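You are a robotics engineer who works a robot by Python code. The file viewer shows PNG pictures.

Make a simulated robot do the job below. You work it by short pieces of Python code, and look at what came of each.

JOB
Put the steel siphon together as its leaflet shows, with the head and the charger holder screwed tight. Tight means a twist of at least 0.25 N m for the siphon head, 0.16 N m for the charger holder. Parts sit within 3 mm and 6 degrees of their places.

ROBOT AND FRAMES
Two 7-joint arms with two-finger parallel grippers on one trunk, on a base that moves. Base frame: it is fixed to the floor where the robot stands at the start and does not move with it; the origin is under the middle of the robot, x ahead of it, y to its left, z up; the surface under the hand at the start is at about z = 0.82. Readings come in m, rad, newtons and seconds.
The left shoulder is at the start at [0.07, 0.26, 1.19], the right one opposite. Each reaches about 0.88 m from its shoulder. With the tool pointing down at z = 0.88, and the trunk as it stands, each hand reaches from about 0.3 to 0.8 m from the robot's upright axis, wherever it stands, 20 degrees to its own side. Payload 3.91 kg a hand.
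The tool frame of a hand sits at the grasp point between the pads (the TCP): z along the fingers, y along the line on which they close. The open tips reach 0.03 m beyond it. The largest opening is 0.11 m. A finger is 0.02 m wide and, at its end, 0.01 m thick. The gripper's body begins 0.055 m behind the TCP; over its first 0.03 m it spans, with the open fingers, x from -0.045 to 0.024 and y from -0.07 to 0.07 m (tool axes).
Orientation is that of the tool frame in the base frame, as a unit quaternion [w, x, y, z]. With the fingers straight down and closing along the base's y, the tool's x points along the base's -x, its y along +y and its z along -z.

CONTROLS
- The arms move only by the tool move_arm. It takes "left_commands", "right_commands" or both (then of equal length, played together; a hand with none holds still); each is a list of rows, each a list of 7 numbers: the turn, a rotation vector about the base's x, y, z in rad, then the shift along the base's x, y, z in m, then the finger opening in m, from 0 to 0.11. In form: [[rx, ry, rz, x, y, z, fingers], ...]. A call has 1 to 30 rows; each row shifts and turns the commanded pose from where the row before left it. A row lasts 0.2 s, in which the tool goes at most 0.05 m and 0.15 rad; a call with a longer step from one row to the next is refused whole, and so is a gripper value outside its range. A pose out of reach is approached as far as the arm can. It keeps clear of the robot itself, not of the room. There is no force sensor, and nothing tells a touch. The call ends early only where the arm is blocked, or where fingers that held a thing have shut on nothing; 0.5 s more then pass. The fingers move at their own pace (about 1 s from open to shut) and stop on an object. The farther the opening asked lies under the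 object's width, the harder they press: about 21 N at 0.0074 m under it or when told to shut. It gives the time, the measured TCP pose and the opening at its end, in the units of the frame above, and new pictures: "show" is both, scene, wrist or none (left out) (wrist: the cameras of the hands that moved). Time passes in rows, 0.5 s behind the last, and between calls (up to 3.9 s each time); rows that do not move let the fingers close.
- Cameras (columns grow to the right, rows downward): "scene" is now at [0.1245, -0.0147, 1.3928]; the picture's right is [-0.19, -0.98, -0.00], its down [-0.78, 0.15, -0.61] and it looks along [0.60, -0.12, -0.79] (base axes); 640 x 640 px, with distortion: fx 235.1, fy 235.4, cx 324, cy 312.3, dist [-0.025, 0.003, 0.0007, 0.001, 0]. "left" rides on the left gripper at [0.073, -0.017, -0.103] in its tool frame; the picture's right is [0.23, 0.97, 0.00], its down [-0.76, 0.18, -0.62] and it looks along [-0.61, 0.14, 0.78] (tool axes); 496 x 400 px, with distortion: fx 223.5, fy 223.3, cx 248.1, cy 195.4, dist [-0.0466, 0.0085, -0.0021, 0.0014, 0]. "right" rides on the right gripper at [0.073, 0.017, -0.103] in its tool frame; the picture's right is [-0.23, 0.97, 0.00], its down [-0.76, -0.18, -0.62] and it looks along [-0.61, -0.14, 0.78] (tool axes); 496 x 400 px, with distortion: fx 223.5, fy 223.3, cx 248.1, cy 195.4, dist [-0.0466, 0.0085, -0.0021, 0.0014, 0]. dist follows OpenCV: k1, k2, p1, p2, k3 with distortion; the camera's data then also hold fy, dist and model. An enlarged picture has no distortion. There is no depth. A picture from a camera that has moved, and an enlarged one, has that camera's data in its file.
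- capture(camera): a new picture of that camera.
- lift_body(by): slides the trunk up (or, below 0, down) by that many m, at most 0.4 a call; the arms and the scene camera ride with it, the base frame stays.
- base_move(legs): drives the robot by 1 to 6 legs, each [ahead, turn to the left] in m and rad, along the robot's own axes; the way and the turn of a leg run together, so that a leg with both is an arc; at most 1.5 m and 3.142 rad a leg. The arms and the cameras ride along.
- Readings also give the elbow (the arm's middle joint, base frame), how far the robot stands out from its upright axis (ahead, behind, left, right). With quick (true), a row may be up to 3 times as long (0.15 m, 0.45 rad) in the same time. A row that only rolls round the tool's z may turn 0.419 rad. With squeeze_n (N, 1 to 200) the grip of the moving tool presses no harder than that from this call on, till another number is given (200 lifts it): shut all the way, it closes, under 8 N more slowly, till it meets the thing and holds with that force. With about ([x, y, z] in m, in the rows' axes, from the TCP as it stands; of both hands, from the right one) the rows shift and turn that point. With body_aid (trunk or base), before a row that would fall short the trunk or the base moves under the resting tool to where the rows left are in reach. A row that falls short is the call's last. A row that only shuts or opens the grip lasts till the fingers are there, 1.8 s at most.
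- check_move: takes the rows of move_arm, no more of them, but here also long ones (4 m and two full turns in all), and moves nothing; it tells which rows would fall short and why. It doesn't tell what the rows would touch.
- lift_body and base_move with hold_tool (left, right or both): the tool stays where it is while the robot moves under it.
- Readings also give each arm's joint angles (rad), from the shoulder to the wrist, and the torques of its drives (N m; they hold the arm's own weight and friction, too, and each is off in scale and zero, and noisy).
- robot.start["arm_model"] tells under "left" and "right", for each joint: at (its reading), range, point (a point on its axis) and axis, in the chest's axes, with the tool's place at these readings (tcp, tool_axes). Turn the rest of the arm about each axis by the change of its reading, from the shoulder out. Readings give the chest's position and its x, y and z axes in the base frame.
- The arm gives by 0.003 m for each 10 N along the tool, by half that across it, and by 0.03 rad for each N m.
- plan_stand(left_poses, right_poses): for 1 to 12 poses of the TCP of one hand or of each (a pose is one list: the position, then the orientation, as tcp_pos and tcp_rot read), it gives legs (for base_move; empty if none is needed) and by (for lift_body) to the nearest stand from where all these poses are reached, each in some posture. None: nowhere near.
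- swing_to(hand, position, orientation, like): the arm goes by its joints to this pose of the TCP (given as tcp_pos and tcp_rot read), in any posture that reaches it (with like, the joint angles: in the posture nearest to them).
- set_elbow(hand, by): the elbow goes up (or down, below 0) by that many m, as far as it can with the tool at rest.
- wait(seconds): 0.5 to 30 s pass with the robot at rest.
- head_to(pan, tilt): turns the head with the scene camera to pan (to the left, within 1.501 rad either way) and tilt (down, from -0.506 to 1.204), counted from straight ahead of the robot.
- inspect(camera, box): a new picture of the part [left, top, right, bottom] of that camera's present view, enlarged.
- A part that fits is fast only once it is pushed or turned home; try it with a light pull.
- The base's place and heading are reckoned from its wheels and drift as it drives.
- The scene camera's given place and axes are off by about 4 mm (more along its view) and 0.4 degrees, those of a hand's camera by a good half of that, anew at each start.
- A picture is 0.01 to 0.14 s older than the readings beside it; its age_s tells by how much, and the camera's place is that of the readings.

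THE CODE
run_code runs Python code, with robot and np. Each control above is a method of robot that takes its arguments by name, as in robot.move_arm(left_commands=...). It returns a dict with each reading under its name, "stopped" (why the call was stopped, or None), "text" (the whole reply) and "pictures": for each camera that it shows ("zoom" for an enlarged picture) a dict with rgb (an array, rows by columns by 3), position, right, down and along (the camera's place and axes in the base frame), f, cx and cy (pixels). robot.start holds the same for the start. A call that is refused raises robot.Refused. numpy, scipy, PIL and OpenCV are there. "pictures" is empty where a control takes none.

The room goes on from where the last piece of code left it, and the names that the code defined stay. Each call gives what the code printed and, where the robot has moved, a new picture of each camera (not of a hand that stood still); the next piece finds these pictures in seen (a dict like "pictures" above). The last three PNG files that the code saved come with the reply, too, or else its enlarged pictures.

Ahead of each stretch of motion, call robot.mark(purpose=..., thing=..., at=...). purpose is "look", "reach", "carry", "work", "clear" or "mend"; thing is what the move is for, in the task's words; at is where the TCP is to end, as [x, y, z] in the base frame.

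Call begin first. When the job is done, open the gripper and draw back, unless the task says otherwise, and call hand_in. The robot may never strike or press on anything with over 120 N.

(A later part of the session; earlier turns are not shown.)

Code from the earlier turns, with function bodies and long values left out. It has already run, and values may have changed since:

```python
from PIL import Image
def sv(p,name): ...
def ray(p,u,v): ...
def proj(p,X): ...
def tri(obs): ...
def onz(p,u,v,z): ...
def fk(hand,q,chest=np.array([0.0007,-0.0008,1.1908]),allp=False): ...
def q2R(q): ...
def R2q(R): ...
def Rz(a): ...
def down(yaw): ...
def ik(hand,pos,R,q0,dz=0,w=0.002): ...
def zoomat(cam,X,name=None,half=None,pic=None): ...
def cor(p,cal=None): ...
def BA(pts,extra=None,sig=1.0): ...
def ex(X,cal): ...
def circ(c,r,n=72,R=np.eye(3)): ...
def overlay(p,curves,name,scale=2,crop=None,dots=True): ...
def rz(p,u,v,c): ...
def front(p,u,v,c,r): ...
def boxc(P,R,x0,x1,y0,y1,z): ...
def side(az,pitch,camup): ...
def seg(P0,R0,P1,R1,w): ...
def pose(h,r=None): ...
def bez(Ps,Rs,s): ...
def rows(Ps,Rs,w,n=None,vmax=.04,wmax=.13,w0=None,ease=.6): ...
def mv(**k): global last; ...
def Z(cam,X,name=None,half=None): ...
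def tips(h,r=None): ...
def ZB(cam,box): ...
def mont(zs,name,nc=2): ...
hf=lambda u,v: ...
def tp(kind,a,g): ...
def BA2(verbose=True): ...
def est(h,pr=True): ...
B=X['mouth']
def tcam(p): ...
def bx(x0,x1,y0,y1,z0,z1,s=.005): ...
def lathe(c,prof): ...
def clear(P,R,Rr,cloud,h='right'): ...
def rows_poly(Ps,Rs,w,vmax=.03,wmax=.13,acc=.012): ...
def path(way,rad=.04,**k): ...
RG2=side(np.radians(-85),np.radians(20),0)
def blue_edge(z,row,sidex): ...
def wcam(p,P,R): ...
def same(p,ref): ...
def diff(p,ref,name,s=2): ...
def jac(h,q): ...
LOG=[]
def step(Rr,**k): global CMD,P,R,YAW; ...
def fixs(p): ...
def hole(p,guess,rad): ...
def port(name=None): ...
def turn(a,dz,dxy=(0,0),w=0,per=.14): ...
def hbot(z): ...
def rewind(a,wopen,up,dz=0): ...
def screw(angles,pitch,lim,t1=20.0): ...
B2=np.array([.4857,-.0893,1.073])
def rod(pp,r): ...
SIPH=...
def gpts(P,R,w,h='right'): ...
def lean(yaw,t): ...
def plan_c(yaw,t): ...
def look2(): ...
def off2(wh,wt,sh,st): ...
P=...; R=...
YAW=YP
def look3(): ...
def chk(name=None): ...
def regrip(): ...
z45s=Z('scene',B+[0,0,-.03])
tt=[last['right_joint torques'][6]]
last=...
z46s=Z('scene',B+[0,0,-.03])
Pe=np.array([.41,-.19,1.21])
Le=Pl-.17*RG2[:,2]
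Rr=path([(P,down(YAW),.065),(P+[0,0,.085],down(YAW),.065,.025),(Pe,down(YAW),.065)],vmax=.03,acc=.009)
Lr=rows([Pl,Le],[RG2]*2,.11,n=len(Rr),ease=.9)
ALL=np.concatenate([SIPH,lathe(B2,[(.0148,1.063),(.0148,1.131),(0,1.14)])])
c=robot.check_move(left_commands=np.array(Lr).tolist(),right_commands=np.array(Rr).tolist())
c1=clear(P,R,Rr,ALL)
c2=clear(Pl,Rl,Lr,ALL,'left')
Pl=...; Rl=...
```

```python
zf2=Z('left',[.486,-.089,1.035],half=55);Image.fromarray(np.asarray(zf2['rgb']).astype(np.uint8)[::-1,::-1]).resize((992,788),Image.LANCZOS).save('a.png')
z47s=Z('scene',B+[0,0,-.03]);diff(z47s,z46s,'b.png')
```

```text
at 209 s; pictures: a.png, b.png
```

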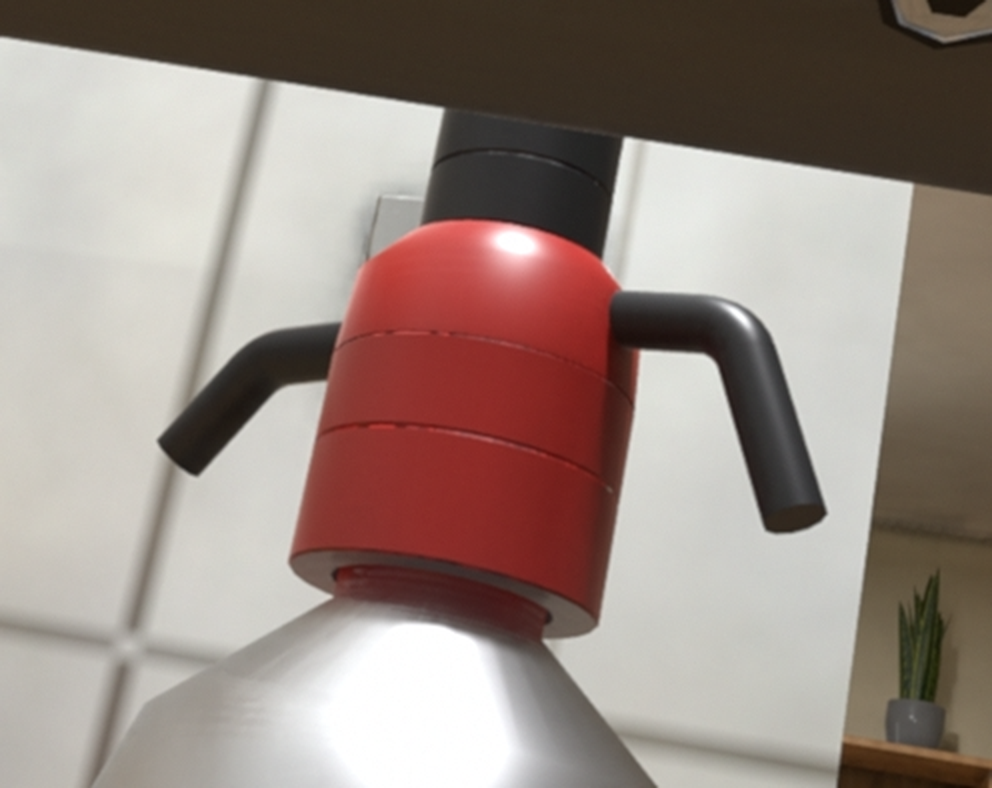

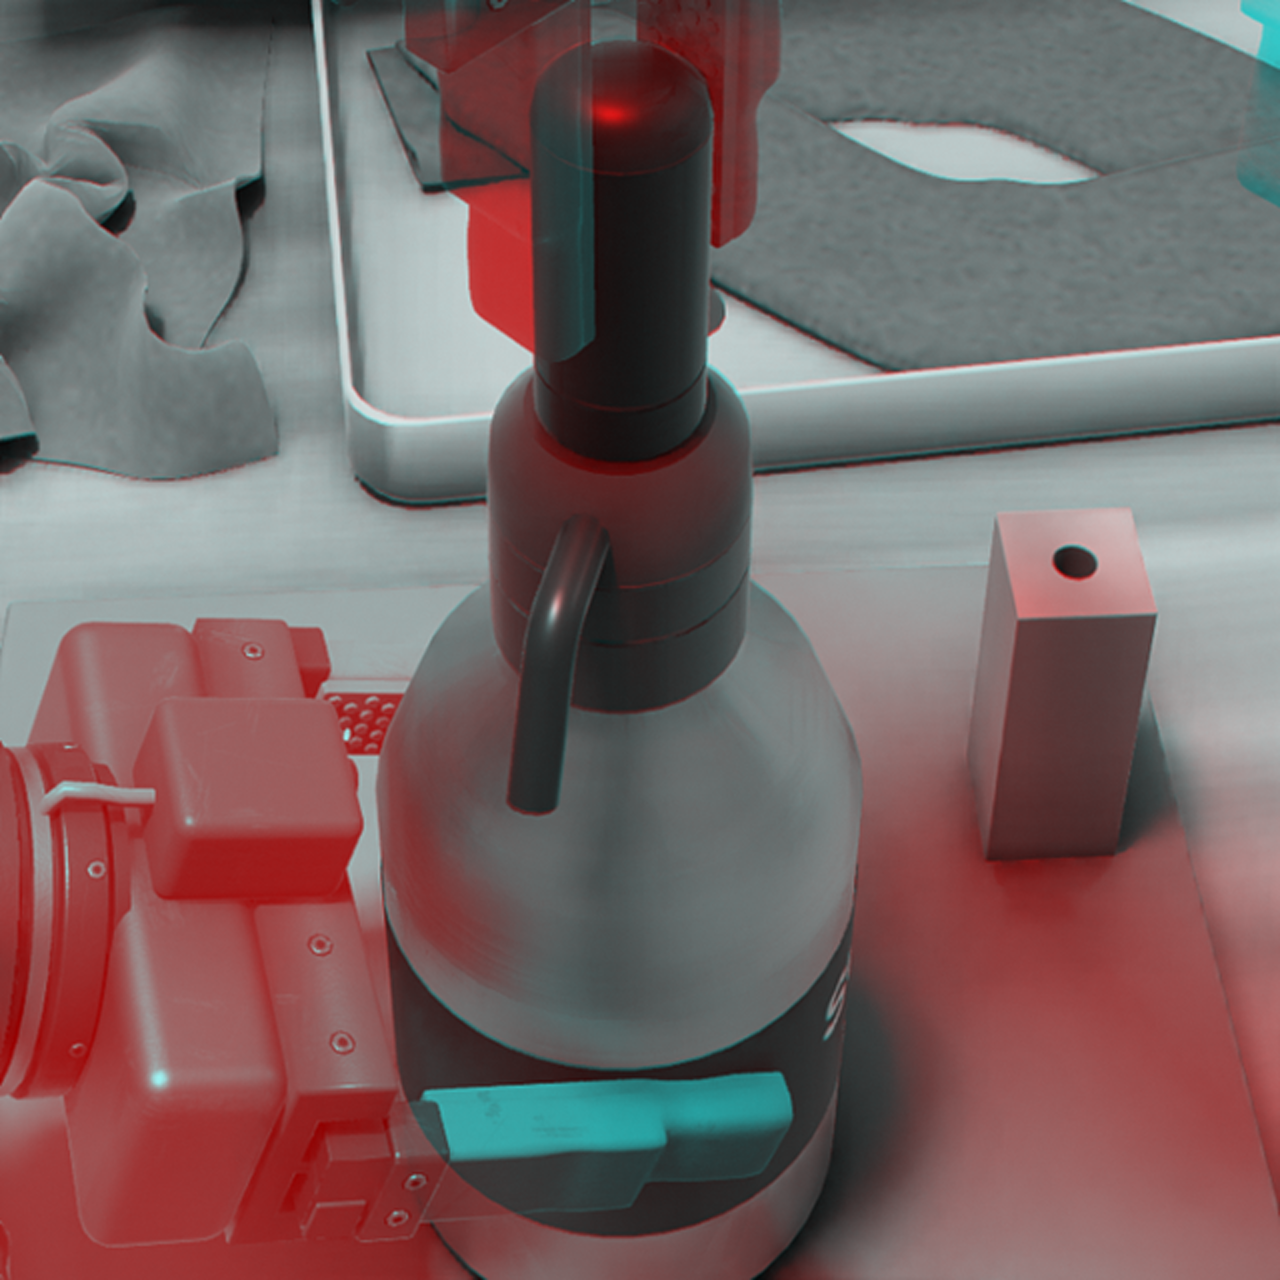

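Request:
hand_in()

```text
Handed in.
```

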